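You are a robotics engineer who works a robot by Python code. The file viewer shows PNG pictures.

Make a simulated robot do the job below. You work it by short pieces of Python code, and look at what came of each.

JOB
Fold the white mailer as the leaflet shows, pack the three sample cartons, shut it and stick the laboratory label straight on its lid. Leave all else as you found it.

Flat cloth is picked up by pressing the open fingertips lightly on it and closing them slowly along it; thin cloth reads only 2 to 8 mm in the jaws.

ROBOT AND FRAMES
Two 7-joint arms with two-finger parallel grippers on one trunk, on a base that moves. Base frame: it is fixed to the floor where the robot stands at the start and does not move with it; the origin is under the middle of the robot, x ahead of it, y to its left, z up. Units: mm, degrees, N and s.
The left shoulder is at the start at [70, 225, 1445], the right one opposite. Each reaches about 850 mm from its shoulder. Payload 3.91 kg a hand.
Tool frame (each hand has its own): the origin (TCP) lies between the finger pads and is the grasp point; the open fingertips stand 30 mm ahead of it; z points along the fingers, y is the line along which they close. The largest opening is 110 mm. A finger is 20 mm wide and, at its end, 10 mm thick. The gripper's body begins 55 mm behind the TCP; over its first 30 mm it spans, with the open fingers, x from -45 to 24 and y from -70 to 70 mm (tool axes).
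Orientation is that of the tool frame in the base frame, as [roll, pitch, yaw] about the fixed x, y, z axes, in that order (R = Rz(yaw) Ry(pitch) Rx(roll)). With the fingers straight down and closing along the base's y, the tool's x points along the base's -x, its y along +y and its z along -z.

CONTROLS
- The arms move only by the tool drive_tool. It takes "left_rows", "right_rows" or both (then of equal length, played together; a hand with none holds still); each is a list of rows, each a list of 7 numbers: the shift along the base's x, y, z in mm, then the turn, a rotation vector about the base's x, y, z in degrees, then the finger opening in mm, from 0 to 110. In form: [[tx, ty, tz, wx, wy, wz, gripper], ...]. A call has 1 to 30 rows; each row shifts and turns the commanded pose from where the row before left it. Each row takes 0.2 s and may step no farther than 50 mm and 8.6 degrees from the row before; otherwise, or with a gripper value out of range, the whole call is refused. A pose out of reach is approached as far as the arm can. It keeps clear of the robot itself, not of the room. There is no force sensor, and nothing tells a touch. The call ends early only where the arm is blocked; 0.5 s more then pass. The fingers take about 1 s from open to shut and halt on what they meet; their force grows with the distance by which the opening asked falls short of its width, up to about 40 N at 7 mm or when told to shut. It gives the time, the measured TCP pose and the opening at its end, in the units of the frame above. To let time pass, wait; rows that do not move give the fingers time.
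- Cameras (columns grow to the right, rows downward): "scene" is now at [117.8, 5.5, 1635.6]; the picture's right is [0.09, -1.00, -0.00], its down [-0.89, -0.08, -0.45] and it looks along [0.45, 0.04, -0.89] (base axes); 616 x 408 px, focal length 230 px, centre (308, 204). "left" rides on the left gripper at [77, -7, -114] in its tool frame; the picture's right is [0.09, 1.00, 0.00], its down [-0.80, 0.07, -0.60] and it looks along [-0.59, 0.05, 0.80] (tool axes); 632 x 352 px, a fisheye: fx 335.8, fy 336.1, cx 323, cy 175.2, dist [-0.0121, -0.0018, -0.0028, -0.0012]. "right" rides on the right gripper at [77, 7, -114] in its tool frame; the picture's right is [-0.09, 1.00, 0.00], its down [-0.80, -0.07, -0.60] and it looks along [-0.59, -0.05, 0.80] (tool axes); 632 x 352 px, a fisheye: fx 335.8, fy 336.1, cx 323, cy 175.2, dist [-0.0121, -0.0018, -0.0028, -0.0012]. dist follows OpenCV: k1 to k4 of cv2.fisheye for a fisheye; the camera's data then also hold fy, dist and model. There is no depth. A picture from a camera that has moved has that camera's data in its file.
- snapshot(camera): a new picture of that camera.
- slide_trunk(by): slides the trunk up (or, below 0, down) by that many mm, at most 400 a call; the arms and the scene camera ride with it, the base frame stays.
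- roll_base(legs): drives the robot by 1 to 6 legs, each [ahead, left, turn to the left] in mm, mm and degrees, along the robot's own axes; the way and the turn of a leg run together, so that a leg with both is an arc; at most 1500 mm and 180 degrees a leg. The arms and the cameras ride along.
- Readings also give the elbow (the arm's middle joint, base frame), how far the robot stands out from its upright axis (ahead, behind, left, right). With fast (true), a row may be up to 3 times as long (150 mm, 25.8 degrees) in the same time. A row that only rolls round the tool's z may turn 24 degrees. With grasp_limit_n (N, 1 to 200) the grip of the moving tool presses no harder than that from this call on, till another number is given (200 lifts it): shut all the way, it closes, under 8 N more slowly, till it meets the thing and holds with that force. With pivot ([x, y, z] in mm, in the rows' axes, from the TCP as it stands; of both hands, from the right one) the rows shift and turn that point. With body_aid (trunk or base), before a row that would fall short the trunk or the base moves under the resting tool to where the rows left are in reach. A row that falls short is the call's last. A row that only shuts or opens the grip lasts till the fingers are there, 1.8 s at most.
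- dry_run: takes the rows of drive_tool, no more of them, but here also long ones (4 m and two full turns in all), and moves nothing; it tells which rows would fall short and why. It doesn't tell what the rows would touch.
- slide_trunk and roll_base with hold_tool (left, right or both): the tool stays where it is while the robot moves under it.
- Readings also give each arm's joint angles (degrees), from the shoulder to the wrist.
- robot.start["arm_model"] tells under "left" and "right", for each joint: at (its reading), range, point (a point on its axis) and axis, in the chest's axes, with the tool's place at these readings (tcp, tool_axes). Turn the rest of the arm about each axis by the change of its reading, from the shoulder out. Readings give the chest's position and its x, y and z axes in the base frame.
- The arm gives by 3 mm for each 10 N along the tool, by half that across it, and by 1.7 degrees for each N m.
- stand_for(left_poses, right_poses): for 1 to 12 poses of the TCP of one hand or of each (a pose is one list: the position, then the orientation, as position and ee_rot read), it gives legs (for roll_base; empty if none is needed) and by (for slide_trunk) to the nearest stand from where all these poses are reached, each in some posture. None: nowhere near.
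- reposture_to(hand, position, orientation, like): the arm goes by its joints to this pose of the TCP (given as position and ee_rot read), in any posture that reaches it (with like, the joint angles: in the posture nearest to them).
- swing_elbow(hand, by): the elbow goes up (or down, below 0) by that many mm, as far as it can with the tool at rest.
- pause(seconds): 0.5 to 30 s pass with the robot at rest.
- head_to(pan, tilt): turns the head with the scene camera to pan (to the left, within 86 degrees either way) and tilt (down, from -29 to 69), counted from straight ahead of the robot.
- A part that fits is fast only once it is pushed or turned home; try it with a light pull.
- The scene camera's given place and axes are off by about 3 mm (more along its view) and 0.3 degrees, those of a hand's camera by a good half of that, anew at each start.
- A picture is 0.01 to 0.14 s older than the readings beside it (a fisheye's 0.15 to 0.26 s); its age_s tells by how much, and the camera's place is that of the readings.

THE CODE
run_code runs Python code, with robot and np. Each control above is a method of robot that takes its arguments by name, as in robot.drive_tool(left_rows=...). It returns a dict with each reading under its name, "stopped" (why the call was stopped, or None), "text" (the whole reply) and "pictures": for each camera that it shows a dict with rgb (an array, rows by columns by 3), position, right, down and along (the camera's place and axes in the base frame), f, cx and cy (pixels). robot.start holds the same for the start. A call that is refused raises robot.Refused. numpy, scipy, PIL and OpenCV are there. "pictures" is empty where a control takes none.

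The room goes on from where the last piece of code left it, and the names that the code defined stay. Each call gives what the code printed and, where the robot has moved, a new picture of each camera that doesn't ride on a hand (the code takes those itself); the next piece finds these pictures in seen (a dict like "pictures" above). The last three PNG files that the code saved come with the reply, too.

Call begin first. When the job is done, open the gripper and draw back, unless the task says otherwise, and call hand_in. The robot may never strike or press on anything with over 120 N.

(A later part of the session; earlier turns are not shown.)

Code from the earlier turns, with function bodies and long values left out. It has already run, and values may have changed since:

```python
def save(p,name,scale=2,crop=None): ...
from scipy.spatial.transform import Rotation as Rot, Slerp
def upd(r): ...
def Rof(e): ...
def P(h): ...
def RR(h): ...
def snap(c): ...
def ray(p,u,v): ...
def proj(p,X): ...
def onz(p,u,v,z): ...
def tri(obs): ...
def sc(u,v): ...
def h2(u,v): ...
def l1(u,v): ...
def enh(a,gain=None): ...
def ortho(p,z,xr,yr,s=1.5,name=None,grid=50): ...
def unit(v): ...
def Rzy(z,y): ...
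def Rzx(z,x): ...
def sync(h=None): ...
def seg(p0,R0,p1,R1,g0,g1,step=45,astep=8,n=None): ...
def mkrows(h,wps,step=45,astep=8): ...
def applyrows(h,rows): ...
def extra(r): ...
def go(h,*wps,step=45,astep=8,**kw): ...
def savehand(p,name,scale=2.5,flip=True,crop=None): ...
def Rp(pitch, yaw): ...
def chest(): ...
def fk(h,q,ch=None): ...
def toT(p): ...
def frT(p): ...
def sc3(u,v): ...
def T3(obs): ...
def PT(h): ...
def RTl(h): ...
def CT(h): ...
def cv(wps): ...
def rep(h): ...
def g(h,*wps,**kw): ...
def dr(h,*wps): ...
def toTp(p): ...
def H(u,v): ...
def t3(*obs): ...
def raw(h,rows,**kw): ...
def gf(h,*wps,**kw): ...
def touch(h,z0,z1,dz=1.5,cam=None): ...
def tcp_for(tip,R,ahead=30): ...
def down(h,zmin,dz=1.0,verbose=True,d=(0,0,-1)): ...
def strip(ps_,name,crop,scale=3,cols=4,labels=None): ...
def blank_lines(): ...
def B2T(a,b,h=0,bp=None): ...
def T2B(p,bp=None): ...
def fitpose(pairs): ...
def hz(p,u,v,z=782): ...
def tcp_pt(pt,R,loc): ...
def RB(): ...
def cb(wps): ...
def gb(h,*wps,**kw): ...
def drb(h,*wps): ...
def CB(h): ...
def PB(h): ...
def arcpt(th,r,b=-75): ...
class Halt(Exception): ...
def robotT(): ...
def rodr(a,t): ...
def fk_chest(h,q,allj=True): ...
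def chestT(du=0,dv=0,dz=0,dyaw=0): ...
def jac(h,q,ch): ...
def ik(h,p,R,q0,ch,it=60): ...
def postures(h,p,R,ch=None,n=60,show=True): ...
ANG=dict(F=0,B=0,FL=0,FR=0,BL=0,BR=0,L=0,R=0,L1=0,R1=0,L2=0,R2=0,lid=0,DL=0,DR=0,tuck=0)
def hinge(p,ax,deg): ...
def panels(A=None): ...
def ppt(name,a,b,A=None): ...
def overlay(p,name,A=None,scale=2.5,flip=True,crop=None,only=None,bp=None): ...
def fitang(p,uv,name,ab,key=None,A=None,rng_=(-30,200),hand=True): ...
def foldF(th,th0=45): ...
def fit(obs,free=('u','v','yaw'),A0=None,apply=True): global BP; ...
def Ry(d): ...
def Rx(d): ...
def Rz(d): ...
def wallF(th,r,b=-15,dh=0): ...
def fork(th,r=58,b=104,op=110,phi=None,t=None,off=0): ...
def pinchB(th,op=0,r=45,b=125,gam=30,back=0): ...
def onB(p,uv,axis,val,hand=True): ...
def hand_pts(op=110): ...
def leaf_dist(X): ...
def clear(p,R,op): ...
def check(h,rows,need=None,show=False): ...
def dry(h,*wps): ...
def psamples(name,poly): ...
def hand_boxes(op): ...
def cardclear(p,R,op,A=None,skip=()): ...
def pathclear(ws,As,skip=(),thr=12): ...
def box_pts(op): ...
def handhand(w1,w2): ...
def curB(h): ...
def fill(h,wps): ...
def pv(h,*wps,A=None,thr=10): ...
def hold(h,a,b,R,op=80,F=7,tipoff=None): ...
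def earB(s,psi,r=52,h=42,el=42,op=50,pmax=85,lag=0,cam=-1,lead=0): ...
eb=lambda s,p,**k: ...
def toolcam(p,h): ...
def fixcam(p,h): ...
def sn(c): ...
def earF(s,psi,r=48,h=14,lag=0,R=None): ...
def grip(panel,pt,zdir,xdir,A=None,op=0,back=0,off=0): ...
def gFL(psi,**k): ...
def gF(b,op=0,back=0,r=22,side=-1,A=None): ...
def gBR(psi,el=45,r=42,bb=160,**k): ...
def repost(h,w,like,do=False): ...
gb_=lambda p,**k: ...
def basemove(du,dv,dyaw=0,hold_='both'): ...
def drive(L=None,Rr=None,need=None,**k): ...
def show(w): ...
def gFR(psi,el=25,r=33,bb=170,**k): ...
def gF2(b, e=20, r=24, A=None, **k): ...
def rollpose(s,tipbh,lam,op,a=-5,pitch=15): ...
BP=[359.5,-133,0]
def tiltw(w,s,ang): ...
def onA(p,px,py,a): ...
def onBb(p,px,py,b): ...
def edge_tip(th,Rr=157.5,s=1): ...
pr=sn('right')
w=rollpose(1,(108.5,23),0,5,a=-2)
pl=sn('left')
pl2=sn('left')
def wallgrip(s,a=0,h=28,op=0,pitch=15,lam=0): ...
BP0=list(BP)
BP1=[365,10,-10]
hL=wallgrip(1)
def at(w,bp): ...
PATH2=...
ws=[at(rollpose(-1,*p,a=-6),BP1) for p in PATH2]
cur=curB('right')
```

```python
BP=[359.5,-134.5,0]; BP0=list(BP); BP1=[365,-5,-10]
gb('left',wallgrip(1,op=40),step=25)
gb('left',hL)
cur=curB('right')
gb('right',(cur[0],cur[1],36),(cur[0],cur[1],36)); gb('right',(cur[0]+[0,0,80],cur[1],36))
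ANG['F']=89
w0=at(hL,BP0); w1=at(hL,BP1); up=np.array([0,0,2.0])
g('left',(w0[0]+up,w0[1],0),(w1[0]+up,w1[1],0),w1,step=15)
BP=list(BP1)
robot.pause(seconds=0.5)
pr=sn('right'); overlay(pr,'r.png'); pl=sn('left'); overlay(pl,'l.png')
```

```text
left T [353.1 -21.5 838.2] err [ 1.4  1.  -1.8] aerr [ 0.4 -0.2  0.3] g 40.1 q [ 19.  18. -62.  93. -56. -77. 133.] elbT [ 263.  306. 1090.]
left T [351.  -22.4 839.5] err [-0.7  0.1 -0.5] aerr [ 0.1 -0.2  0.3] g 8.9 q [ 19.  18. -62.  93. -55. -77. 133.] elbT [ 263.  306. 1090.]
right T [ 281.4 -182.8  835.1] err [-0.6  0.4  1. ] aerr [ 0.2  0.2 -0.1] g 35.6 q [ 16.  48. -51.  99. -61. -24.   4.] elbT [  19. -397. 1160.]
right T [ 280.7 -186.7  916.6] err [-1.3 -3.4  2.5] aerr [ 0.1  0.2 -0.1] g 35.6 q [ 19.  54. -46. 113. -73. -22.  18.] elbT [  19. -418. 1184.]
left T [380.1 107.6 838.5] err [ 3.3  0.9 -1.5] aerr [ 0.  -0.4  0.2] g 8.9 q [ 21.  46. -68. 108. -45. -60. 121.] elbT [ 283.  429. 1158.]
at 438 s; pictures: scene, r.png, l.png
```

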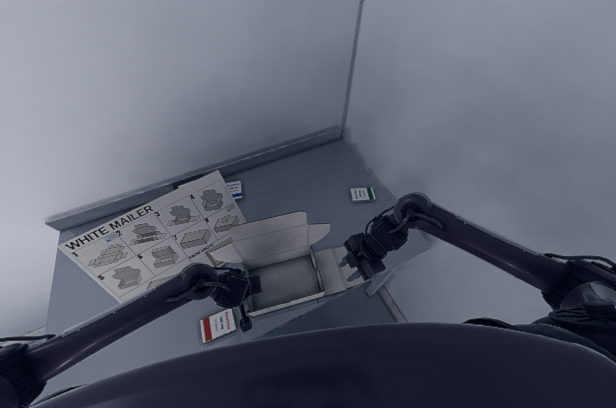

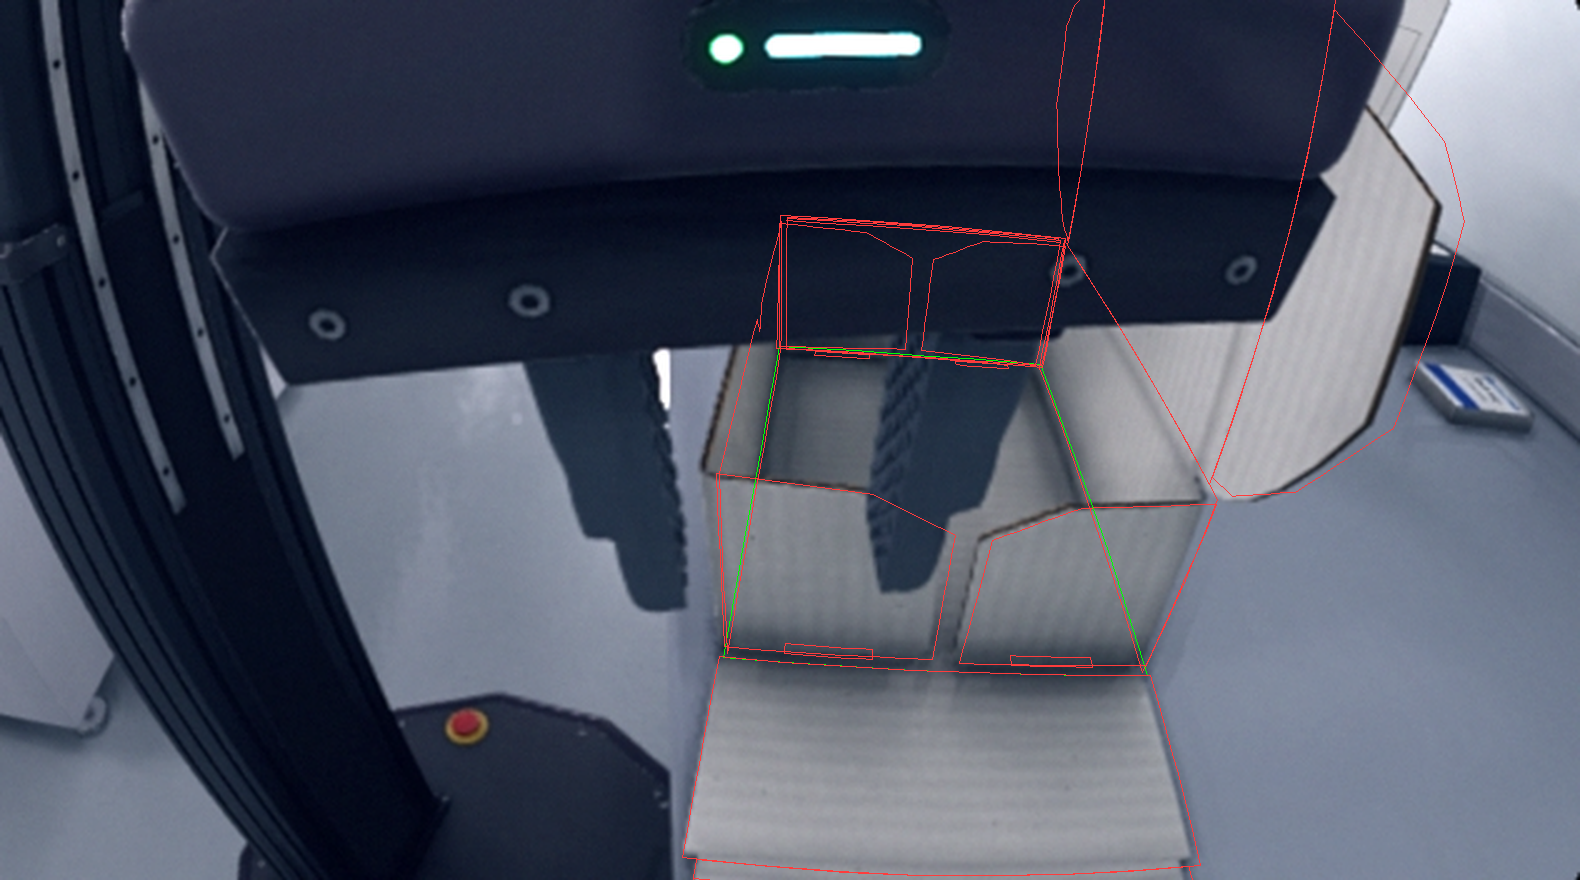

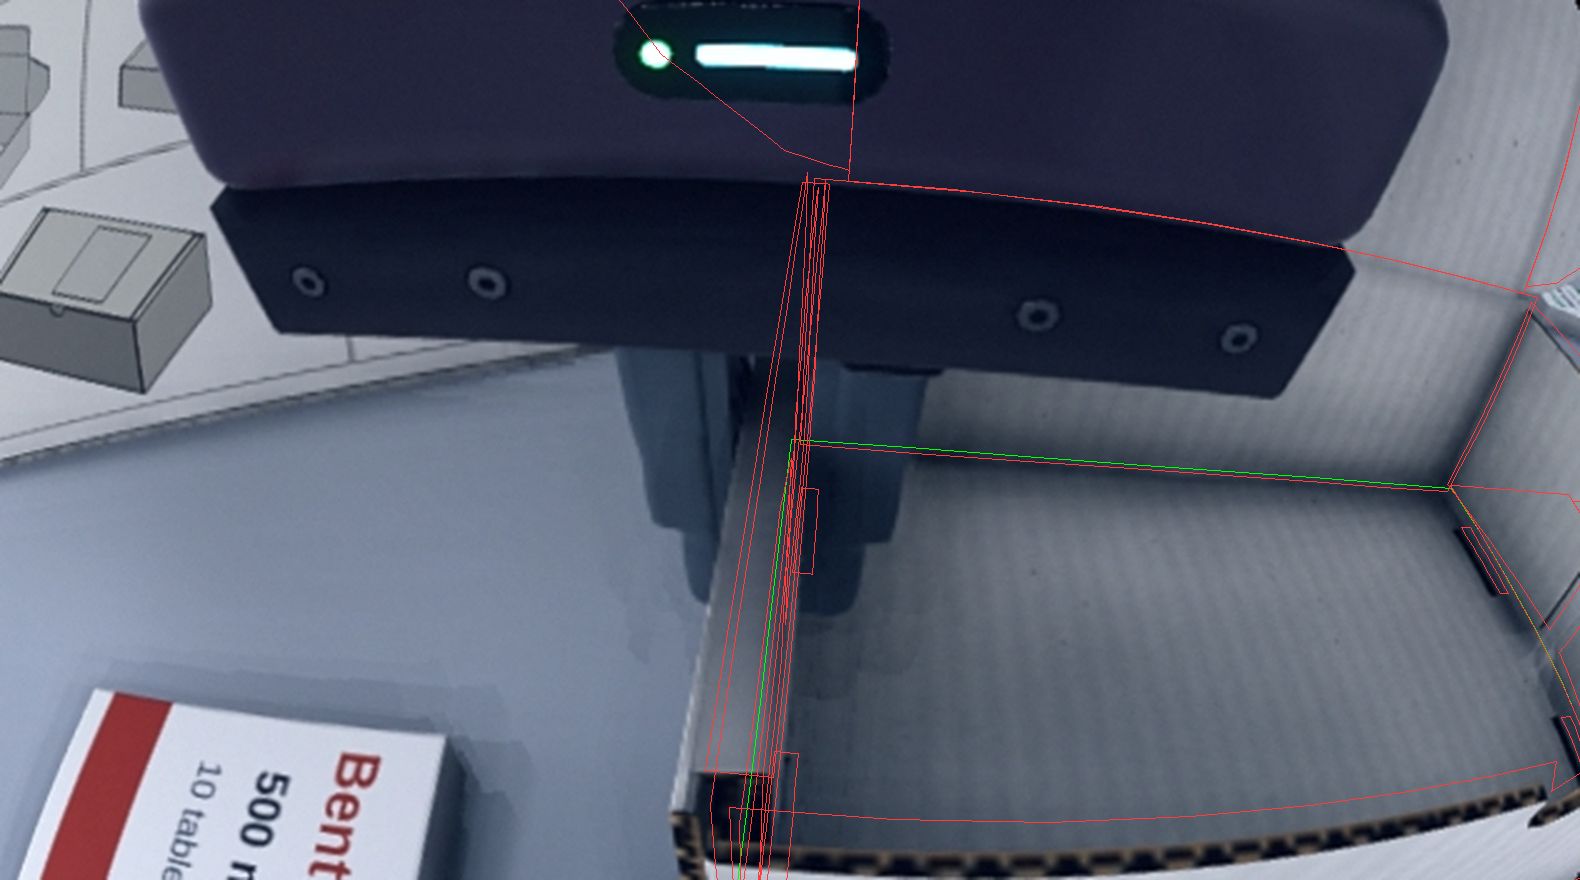

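```python
BP=[365,-4,-10]
hLc=curB('left')
wv=(np.array([72,-235,185]),Rp(35,90),60)
pv('right',wv)
gb('right',wv); robot.pause(seconds=0.5)
pr=sn('right'); savehand(pr,'r.png'); print(T2B(pr['position']))
ws=[rollpose(-1,*p,a=-6) for p in PATH2]
drb('right',(np.array([10,-290,160]),Rp(30,50),0),(ws[0][0]+[0,0,60],ws[0][1],0),*ws)
print([round(handhand(w,hLc)) for w in ws])
```

```text
{}
hand-hand 211
right {'wall': 162, 'back': 470, 'leaf': 305, 'table': 187, 'tips': 115}
every row is in reach 
right T [ 394.3 -248.6  968.9] err [-0.8 -0.7  0.9] aerr [0.4 0.2 0.2] g 59.6 q [ 42.  52. -54.  88. -74.   7.  17.] elbT [  82. -431. 1223.]
[  61.1 -362.5  232.6]
right {'wall': 108, 'back': 483, 'leaf': 203, 'table': 53, 'tips': 24}
every row is in reach 
[333, 303, 263, 232, 202, 165, 128, 98, 88, 80, 81, 80]
at 440 s; pictures: scene, r.png
```

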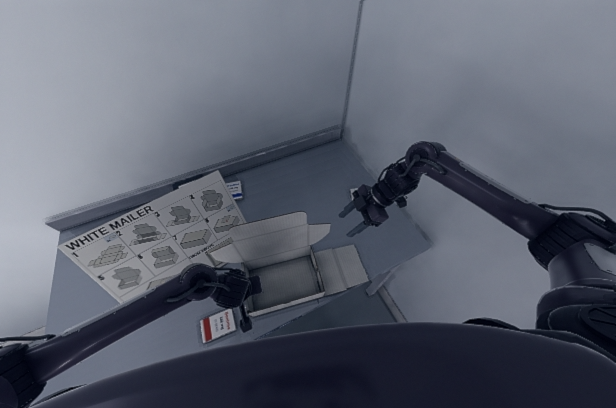

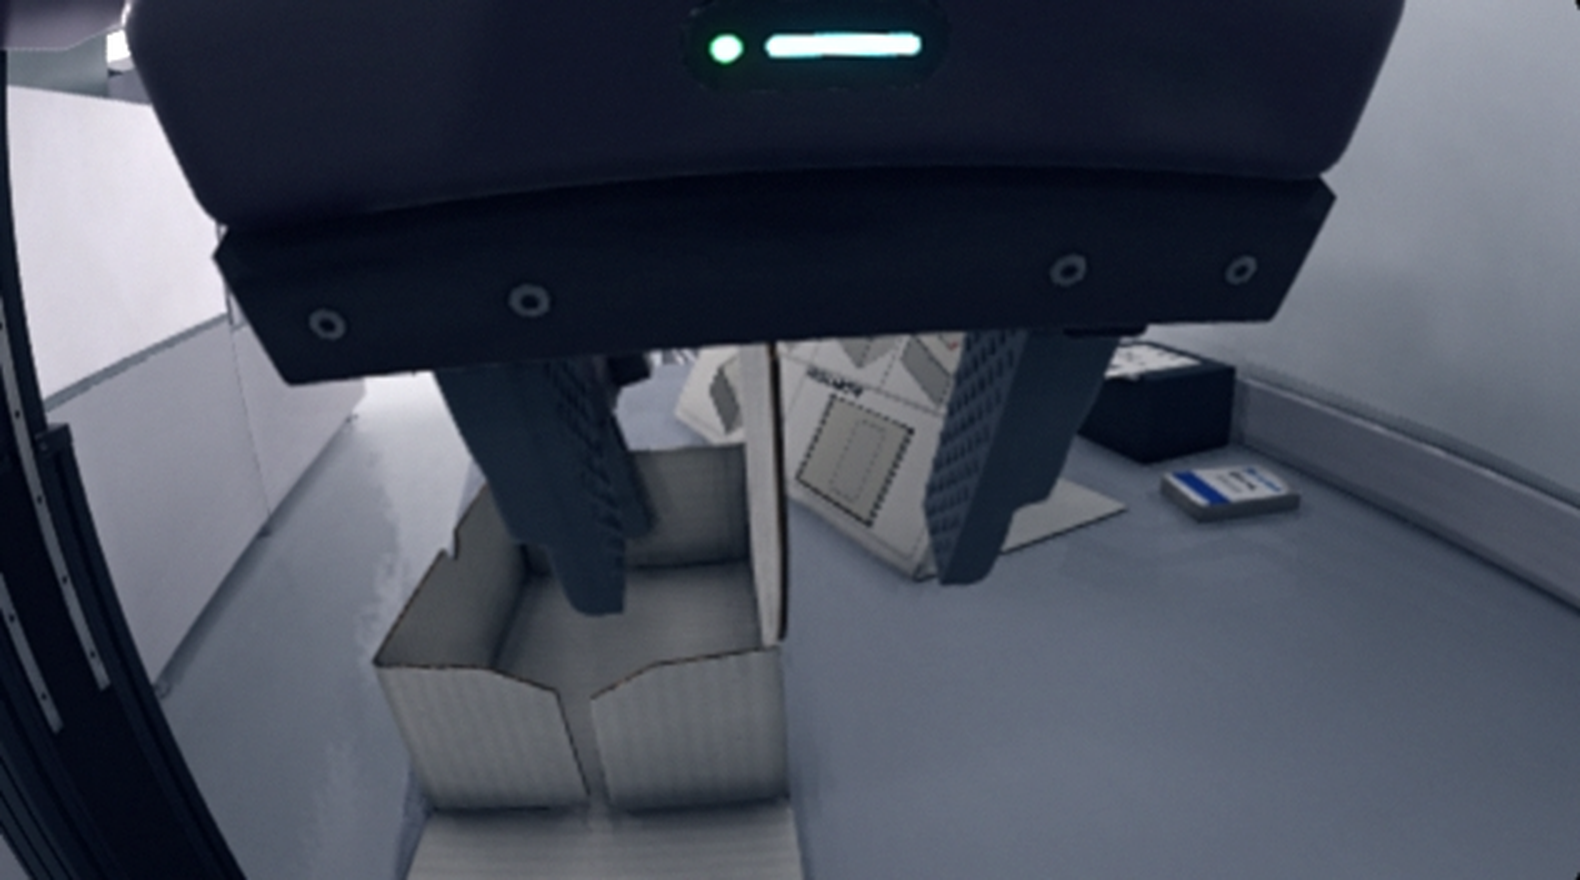

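```python
print('dust flap front face',onBb(pr,769,345,-170),onBb(pr,775,450,-170),onBb(pr,779,560,-148),onBb(pr,778,630,-118))
print('back wall bottom/top',onBb(pr,786,797,-113),onBb(pr,778,646,-113))
print('outer wall back edge',onBb(pr,794,815,-120),onBb(pr,801,875,-145))
print('outer wall front edge',onBb(pr,430,815,-116),onBb(pr,407,875,-145),'front wall top',onBb(pr,374,662,-113))
```

```text
dust flap front face [  72.3 -170.   192. ] [  72.4 -170.   166. ] [  73.2 -148.   125.2] [  73.3 -118.    83.6]
back wall bottom/top [  73.  -113.     1.5] [  73.2 -113.    74. ]
outer wall back edge [  75.3 -120.    -2.3] [  75.3 -145.   -11.1]
outer wall front edge [ -73.9 -116.    -0.6] [ -78.7 -145.    -7.7] front wall top [ -77.1 -113.    74.2]
at 440 s; pictures: none, as the robot has not moved
```

```python
w0=rollpose(-1,(298,42),45,0,a=-4)
gb('right',(np.array([10,-290,160]),Rp(30,50),0),(w0[0]+[0,0,60],w0[1],0),w0)
hLc=curB('left')
gb('left',*[tiltw(hLc,-1,a) for a in (2,4,6,8,9.5)])
robot.pause(seconds=0.5)
gb('right',rollpose(-1,(270,38),45,0,a=-4),step=12)
robot.pause(seconds=0.5)
pr=sn('right'); savehand(pr,'r.png')
```

```text
right T [ 295.9 -316.4  842.8] err [-2.2 -0.8 -2.7] aerr [ 0.  -0.2 -0.2] g 0.0 q [  9.  63. -47.  82. -41.  24.  88.] elbT [ -30. -431. 1214.]
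left T [379.4 117.6 839. ] err [ 0.8  1.2 -0.9] aerr [ 0.5 -0.5  0.1] g 8.9 q [ 20.  54. -70. 111. -32. -48. 114.] elbT [ 275.  459. 1185.]
right T [ 301.7 -286.9  840.8] err [-1.3  1.2 -0.7] aerr [-0.1 -0.1 -0.3] g 0.0 q [  8.  61. -46.  86. -40.  20.  90.] elbT [ -25. -427. 1206.]
at 447 s; pictures: scene, r.png
```

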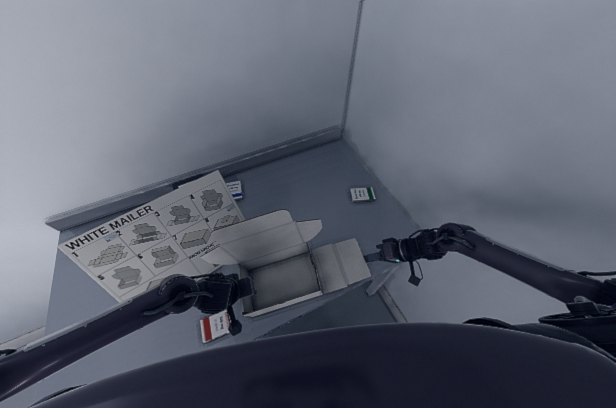

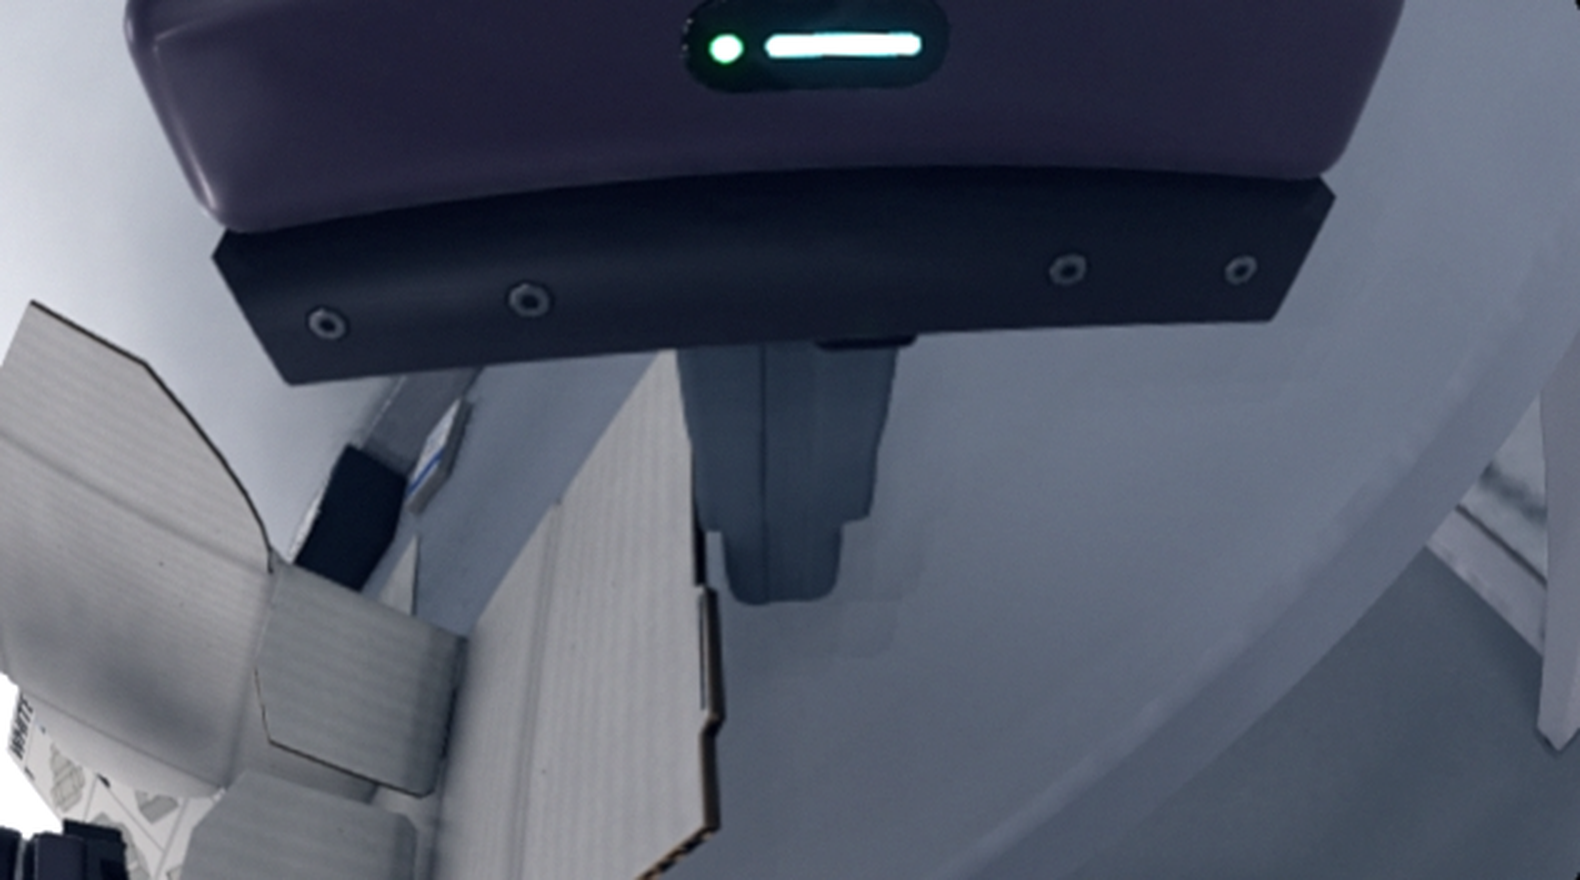

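```python
print(onA(pr,710,828,-70.5),onA(pr,712,590,-24.3),onA(pr,716,718,-54.3))
for E in (onA(pr,710,828,-70.5),onA(pr,712,590,-24.3)):
    c=curB('right'); E=E.copy(); E[0]=-4; print(c[1].inv().apply(E-PB('right')))
```

```text
[ -70.5 -273.    64.6] [ -24.3 -268.6   58. ] [ -54.3 -274.2   63.7]
[-7.1 16.5  9.1]
[-5.1 14.9 16.5]
at 447 s; pictures: none, as the robot has not moved
```

```python
A_=-4
gb('right',rollpose(-1,(267.5,43.5),45,0,a=A_),step=5)
tl=[8,6.5,5,3.5,2,1,0]
WR=[rollpose(-1,(267.5-8*(1-t/9.5)**1.5,44.5),45,0,a=A_) for t in tl]; WL=[tiltw(hLc,-1,t) for t in tl]
rl=mkrows('left',cv(cb(WL))); rr=mkrows('right',cv(cb(WR))); print(len(rl),len(rr))
drive(L=rl,Rr=rr)
pr=sn('right'); savehand(pr,'r.png')
gb('right',*[rollpose(-1,np.array(edge_tip(t))+[2,0],45,0,a=A_) for t in (27,31,35,39,43)],rollpose(-1,(213,97),45,0,a=A_),rollpose(-1,(201,102),45,0,a=A_),step=12)
robot.pause(seconds=0.5)
pr2=sn('right'); overlay(pr2,'r2.png',dict(R=45,R1=10,R2=10))
```

```text
right T [ 302.  -285.4  848.3] err [-1.4  0.2  1.3] aerr [-0.1 -0.1 -0.3] g 0.0 q [  8.  62. -46.  87. -40.  19.  91.] elbT [ -31. -429. 1213.]
7 7
left T [379.3 107.9 838.6] err [ 2.5  1.2 -1.4] aerr [ 0.1 -0.4  0.1] g 8.9 q [ 22.  46. -69. 108. -46. -60. 122.] elbT [ 285.  430. 1157.]
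right T [ 303.8 -278.7  848.7] err [-1.  -1.   0.7] aerr [-0.1 -0.1 -0.3] g 0.0 q [  8.  62. -46.  88. -39.  18.  91.] elbT [ -28. -428. 1207.]
right T [ 314.  -223.   907.3] err [-1.  -2.9  1.8] aerr [-0.3 -0.  -0.2] g 0.0 q [  5.  65. -42. 105. -39.   9. 101.] elbT [ -38. -438. 1221.]
at 453 s; pictures: scene, r.png, r2.png
```

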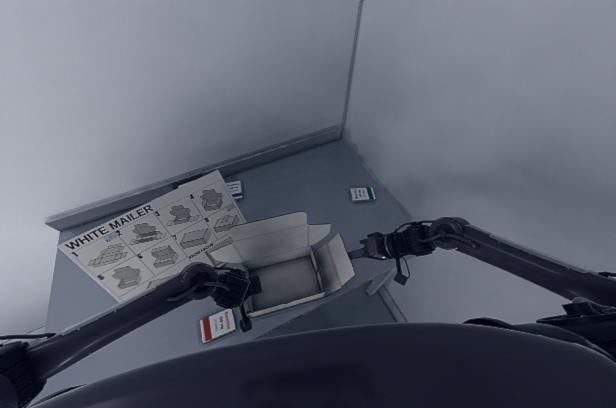

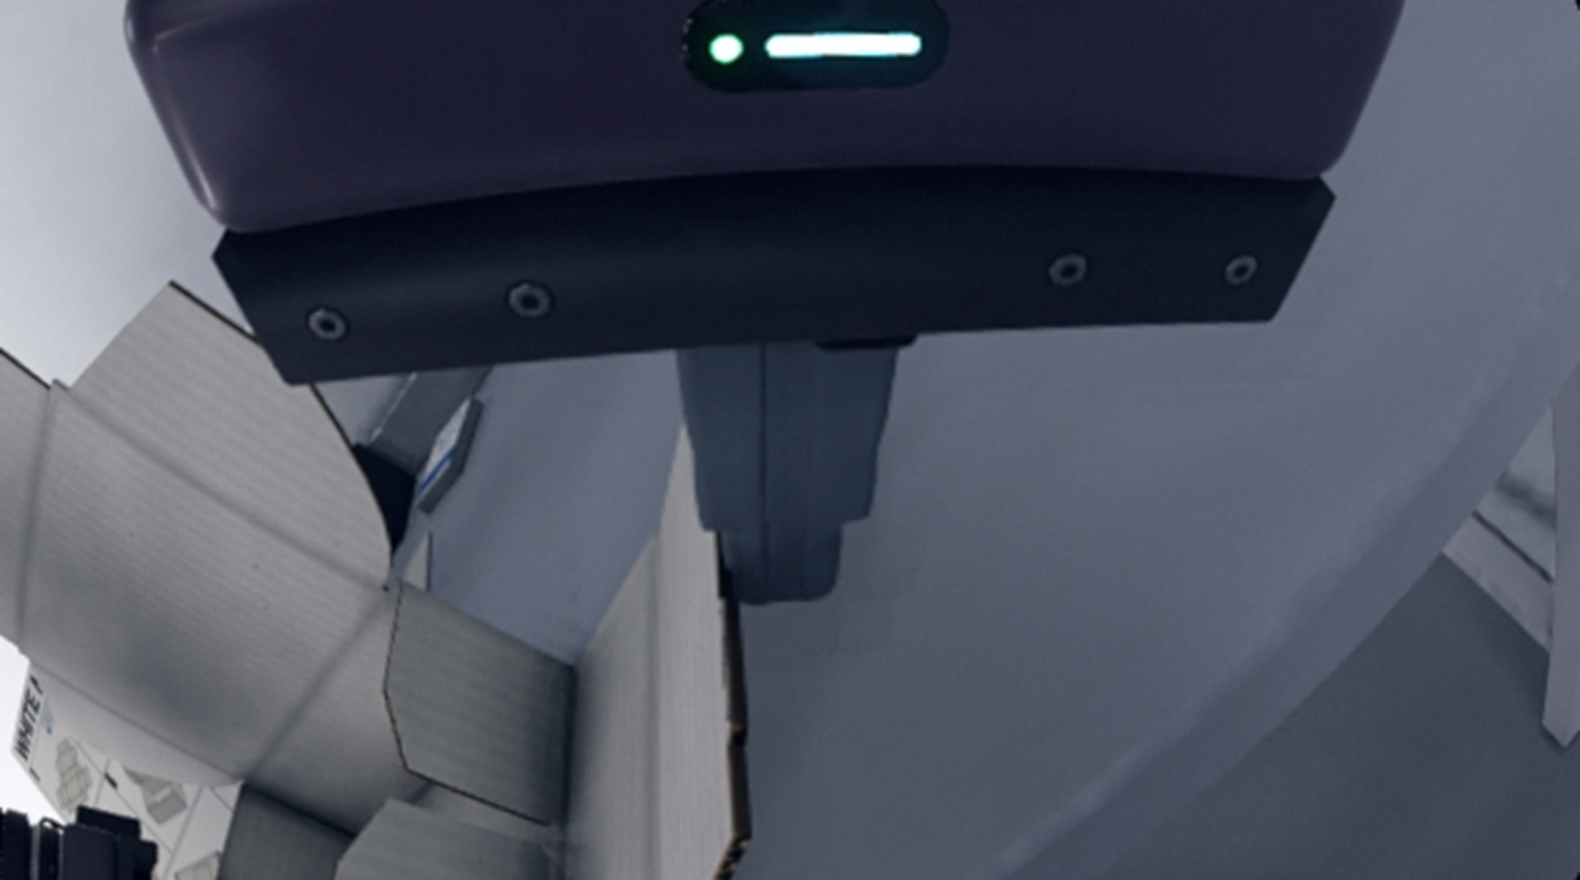

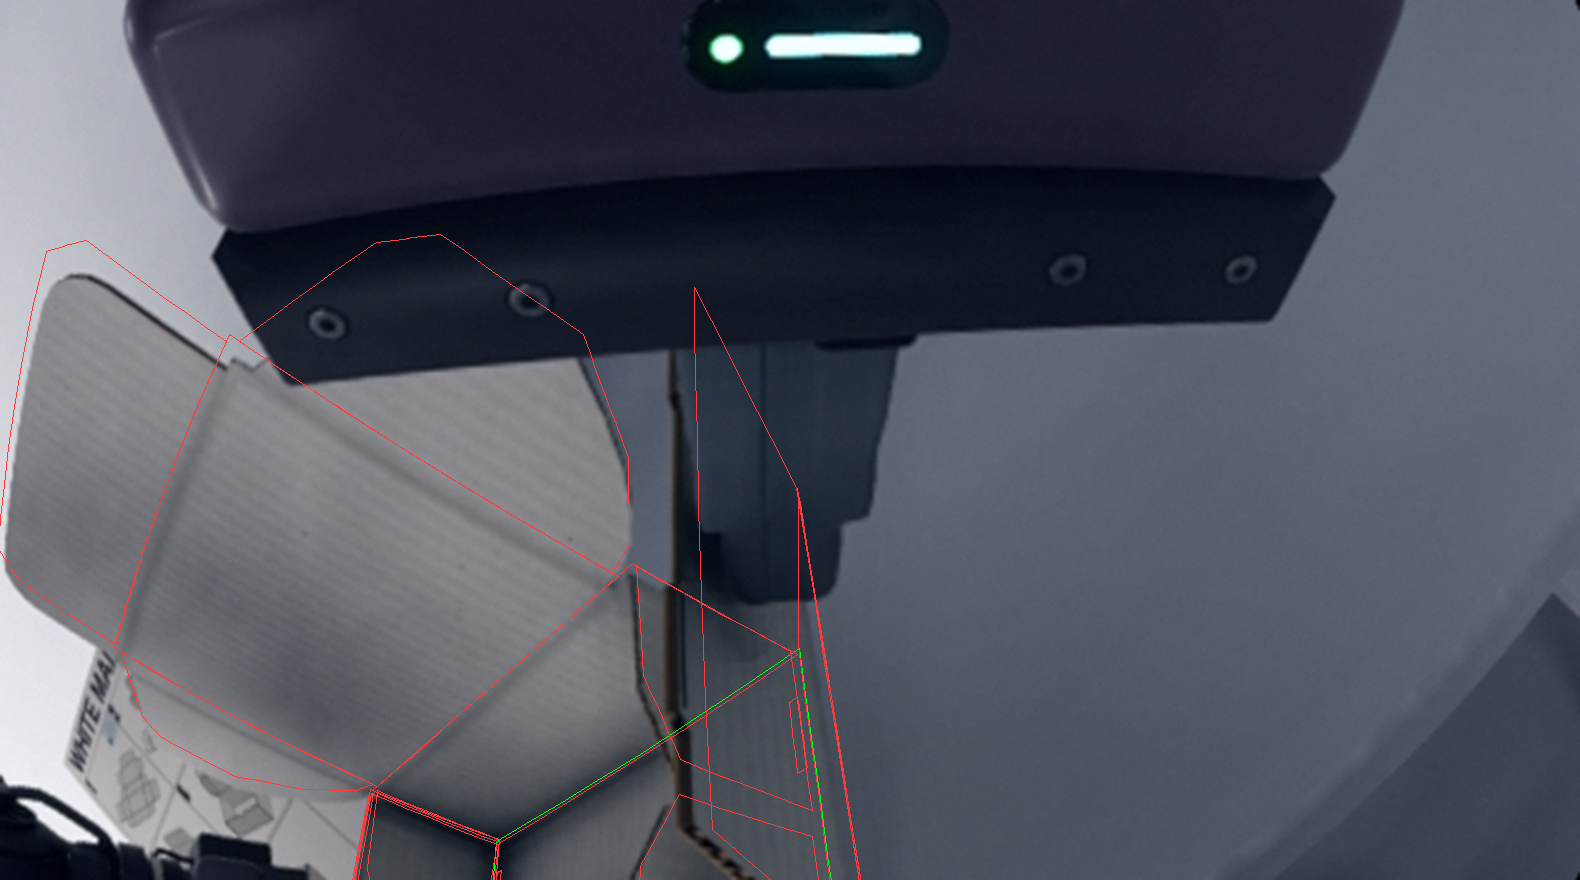

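```python
gb('right',*[rollpose(-1,(200-30*f,101+15*f),45,70*f,a=A_) for f in (0.2,0.4,0.6,0.8,1.0)],rollpose(-1,(170,116),45,70,a=A_),step=12)
gb('right',rollpose(-1,(152,121),44,70,a=A_),step=6)
robot.pause(seconds=0.5)
pr=sn('right'); overlay(pr,'r.png',dict(R=68,R1=13,R2=13))
```

```text
right T [ 314.3 -215.9  896.7] err [-1.7 -2.   2. ] aerr [ 0.1 -0.1  0. ] g 70.3 q [  6.  63. -43. 103. -38.   8. 100.] elbT [ -33. -431. 1216.]
right T [ 317.6 -197.5  900.9] err [-1.5 -1.2  0.4] aerr [ 0.1 -0.1 -0. ] g 70.3 q [  7.  62. -44. 106. -38.   4. 101.] elbT [ -35. -430. 1210.]
at 456 s; pictures: scene, r.png
```

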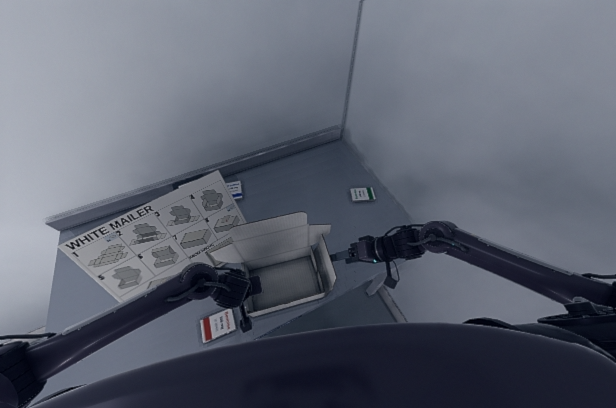

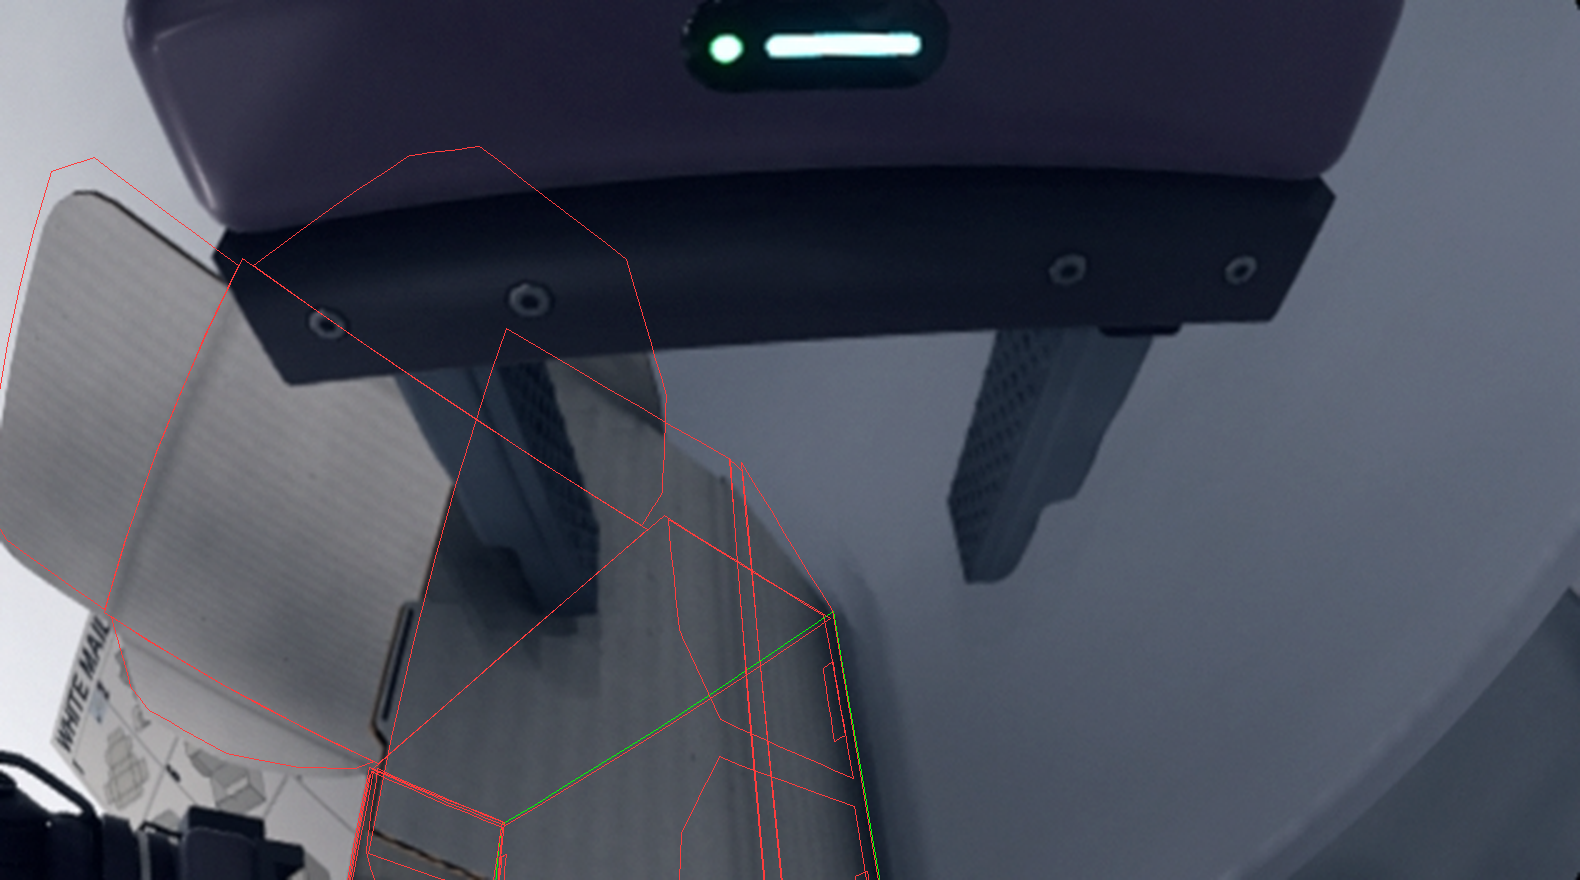

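```python
gb('right',rollpose(-1,(133,124),43,70,a=A_),rollpose(-1,(114,124),42,70,a=A_),rollpose(-1,(96,122),40,70,a=A_),step=7)
gb('right',rollpose(-1,(80,116),40,70,a=A_),rollpose(-1,(66,107),39,70,a=A_),step=6)
robot.pause(seconds=0.5)
pr=sn('right'); overlay(pr,'r.png',dict(R=90,R1=30,R2=30))
gb('right',rollpose(-1,(58,95),31,70,a=A_),rollpose(-1,(53,79),22,70,a=-2),rollpose(-1,(54,66),17,66,a=0),step=6,astep=4)
robot.pause(seconds=0.5)
pr2=sn('right'); overlay(pr2,'r2.png',dict(R=90,R1=54,R2=54))
```

```text
right T [ 326.4 -141.6  908. ] err [-2.4 -0.3  3.3] aerr [-0.1 -0.3 -0.1] g 70.2 q [  9.  56. -47. 111. -39. -10. 104.] elbT [ -18. -413. 1186.]
right T [ 333.1 -112.   893.5] err [-1.  -0.3  3. ] aerr [-0.  -0.2 -0.1] g 70.1 q [ 10.  50. -50. 108. -39. -15. 102.] elbT [  -3. -396. 1163.]
right T [340.3 -95.7 869.6] err [-0.7 -0.4  2.5] aerr [-0.2 -0.4  0.2] g 66.2 q [ 17.  39. -57. 107. -45. -46. 104.] elbT [  37. -364. 1133.]
at 463 s; pictures: scene, r.png, r2.png
```

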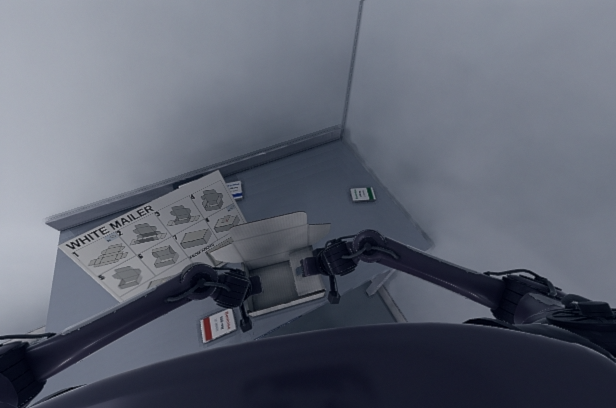

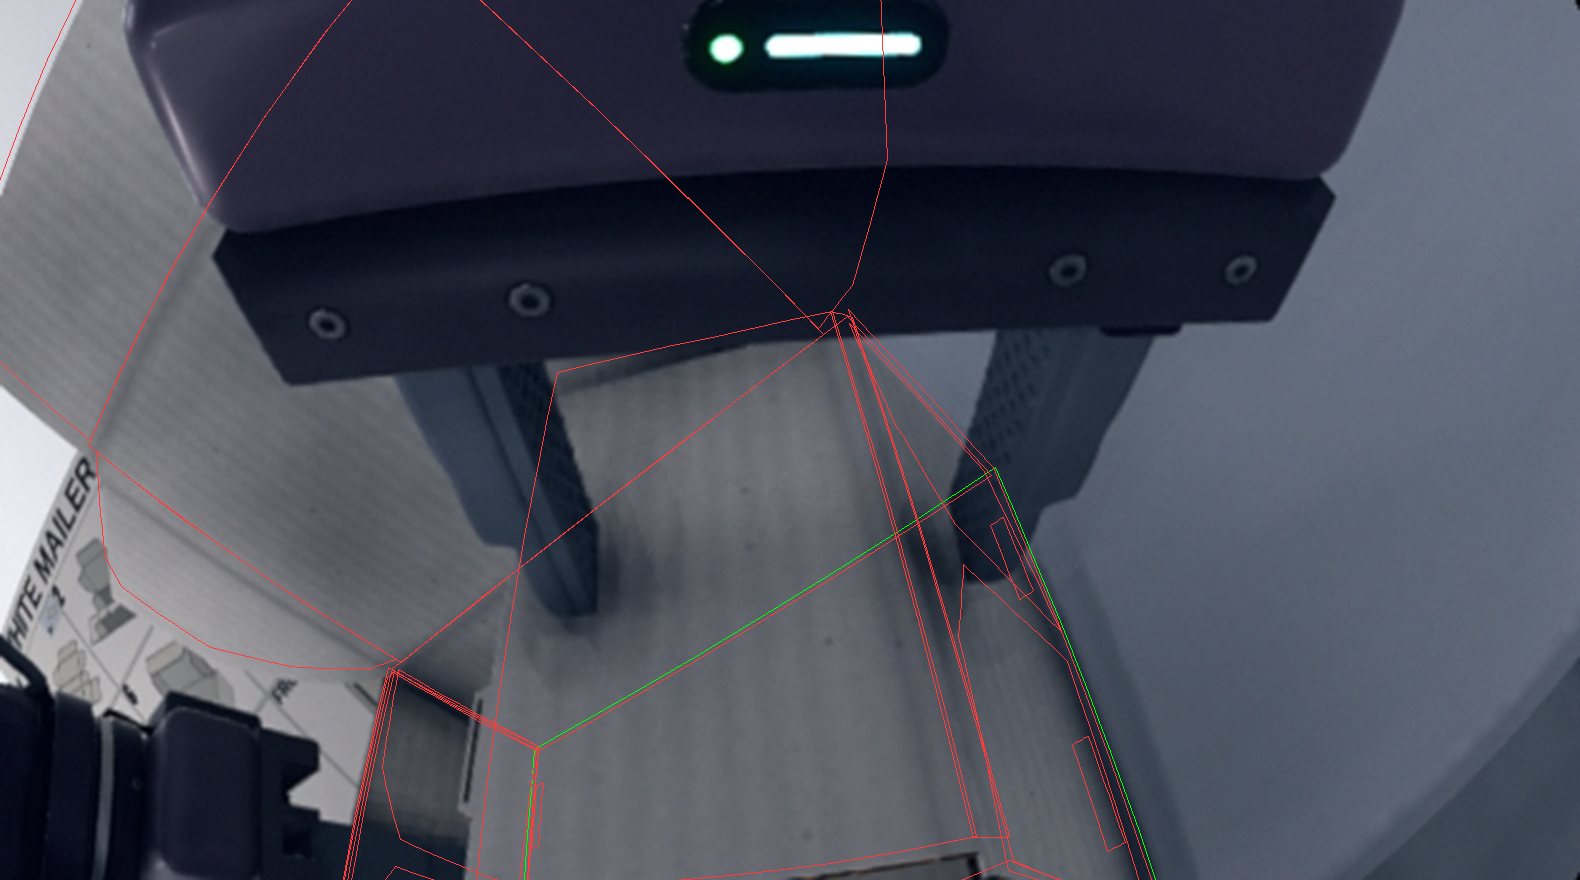

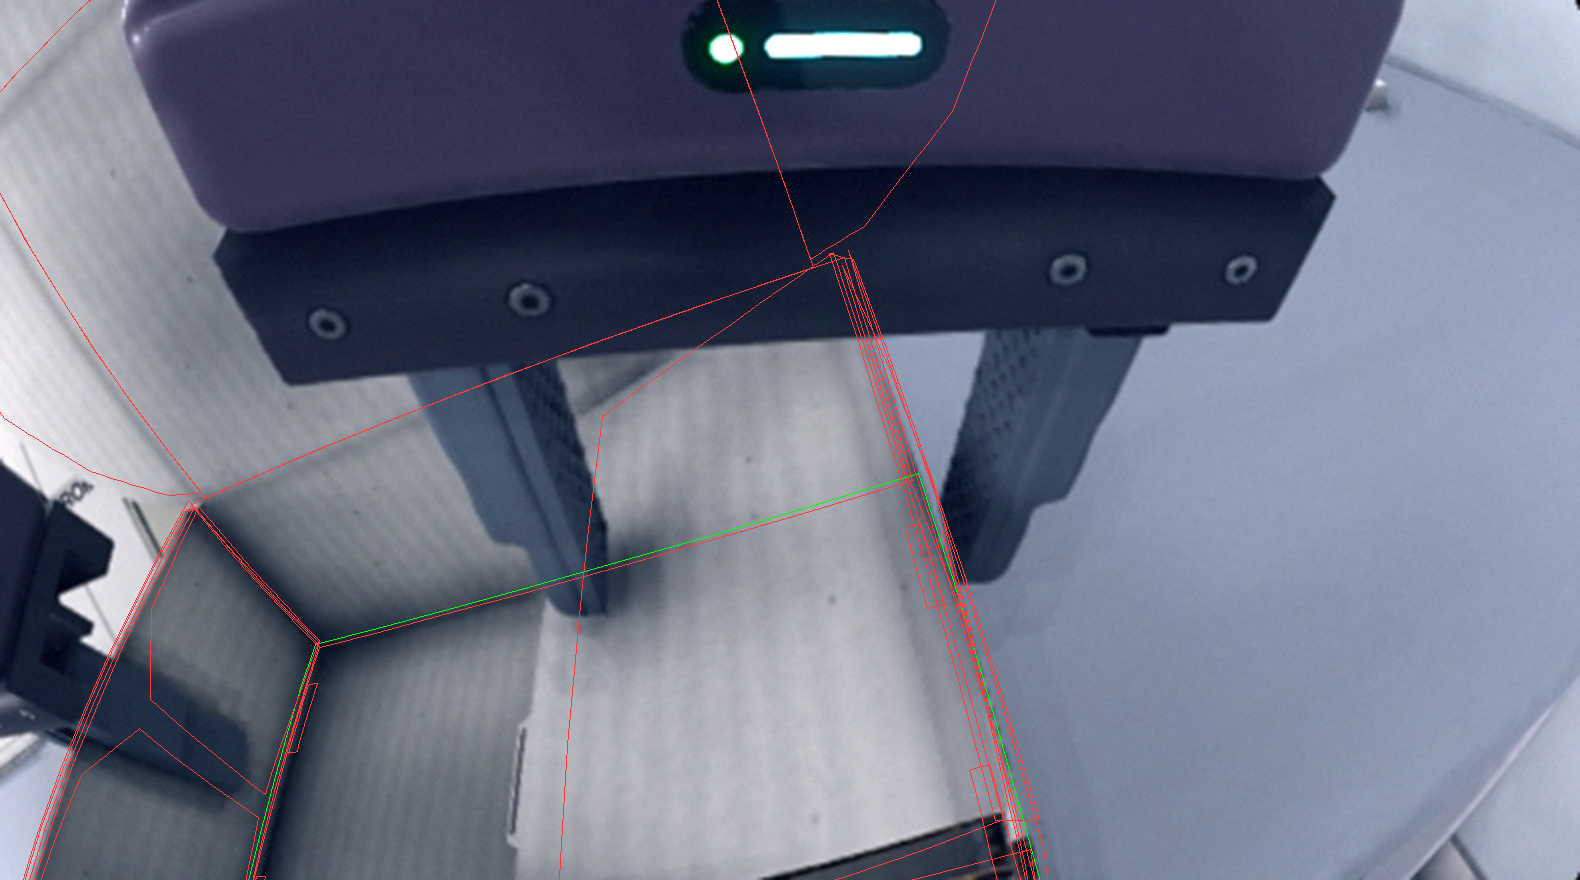

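```python
seq=[((60,50),14,59),((70,37),11,48),((82,27),7,34),((93,22),3,22)]
for q in seq: gb('right',rollpose(-1,*q,a=0),step=5,astep=2)
robot.pause(seconds=0.5)
pr=sn('right'); overlay(pr,'r.png',dict(R=90,R1=82,R2=82))
for q in [((96.5,21),2,18),((100,21),1,14),((104,21),0,10),((109,21),0,5)]:
    gb('right',rollpose(-1,*q,a=0),rollpose(-1,*q,a=0),step=5,astep=2); rep('left')
robot.pause(seconds=0.5)
pr2=sn('right'); savehand(pr2,'r2.png')
```

```text
right T [341.6 -95.7 857.2] err [0.8 1.2 3.2] aerr [-0.  -0.3  0.2] g 59.2 q [ 18.  38. -59. 105. -44. -48. 104.] elbT [  45. -359. 1128.]
right T [ 340.2 -101.2  848.2] err [ 0.  -1.   4.3] aerr [-0.1 -0.2  0. ] g 46.2 q [ 18.  37. -61. 104. -44. -51. 103.] elbT [  51. -359. 1127.]
right T [ 338.9 -104.1  840.1] err [-0.7 -0.6  3.4] aerr [-0.2 -0.1  0. ] g 33.7 q [ 19.  36. -62. 102. -44. -55. 102.] elbT [  53. -350. 1121.]
right T [ 337.8 -106.3  837.5] err [-1.2  0.2  4.1] aerr [ 0.4 -0.4 -0.2] g 25.0 q [ 19.  34. -62. 101. -45. -59. 103.] elbT [  57. -344. 1120.]
right T [ 336.7 -106.2  837.2] err [-2.1  1.4  4.6] aerr [ 0.6 -0.3 -0.1] g 23.0 q [ 19.  34. -62. 101. -45. -61. 103.] elbT [  61. -346. 1119.]
left T [379.  108.4 837.6] err [ 2.2  1.7 -2.4] aerr [ 0.2 -0.5  0.1] g 8.9 q [ 22.  46. -69. 108. -45. -60. 121.] elbT [ 285.  431. 1157.]
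right T [ 336.7 -106.1  837.2] err [-2.   2.5  4.3] aerr [ 1.1 -0.3 -0.2] g 23.0 q [ 19.  33. -62. 101. -45. -61. 103.] elbT [  59. -345. 1117.]
left T [379.  108.4 837.6] err [ 2.2  1.7 -2.4] aerr [ 0.2 -0.7  0.1] g 8.9 q [ 22.  46. -69. 108. -45. -60. 121.] elbT [ 285.  431. 1157.]
right T [ 337.1 -106.3  837.3] err [-1.3  3.6  4.3] aerr [ 1.6 -0.5 -0.2] g 23.0 q [ 19.  33. -62. 101. -46. -62. 103.] elbT [  60. -342. 1117.]
left T [378.9 108.2 837.6] err [ 2.1  1.5 -2.4] aerr [ 0.1 -0.7  0.2] g 8.9 q [ 22.  46. -69. 108. -45. -60. 121.] elbT [ 285.  431. 1157.]
right T [ 337.9 -109.7  838.5] err [-0.1  2.8  5.5] aerr [ 1.7 -0.5 -0. ] g 18.6 q [ 19.  33. -62. 101. -46. -62. 103.] elbT [  59. -340. 1116.]
left T [378.1 108.3 838.2] err [ 1.3  1.7 -1.8] aerr [-0.1 -0.6  0.2] g 8.9 q [ 22.  46. -69. 108. -45. -60. 121.] elbT [ 285.  427. 1159.]
at 471 s; pictures: scene, r.png, r2.png
```

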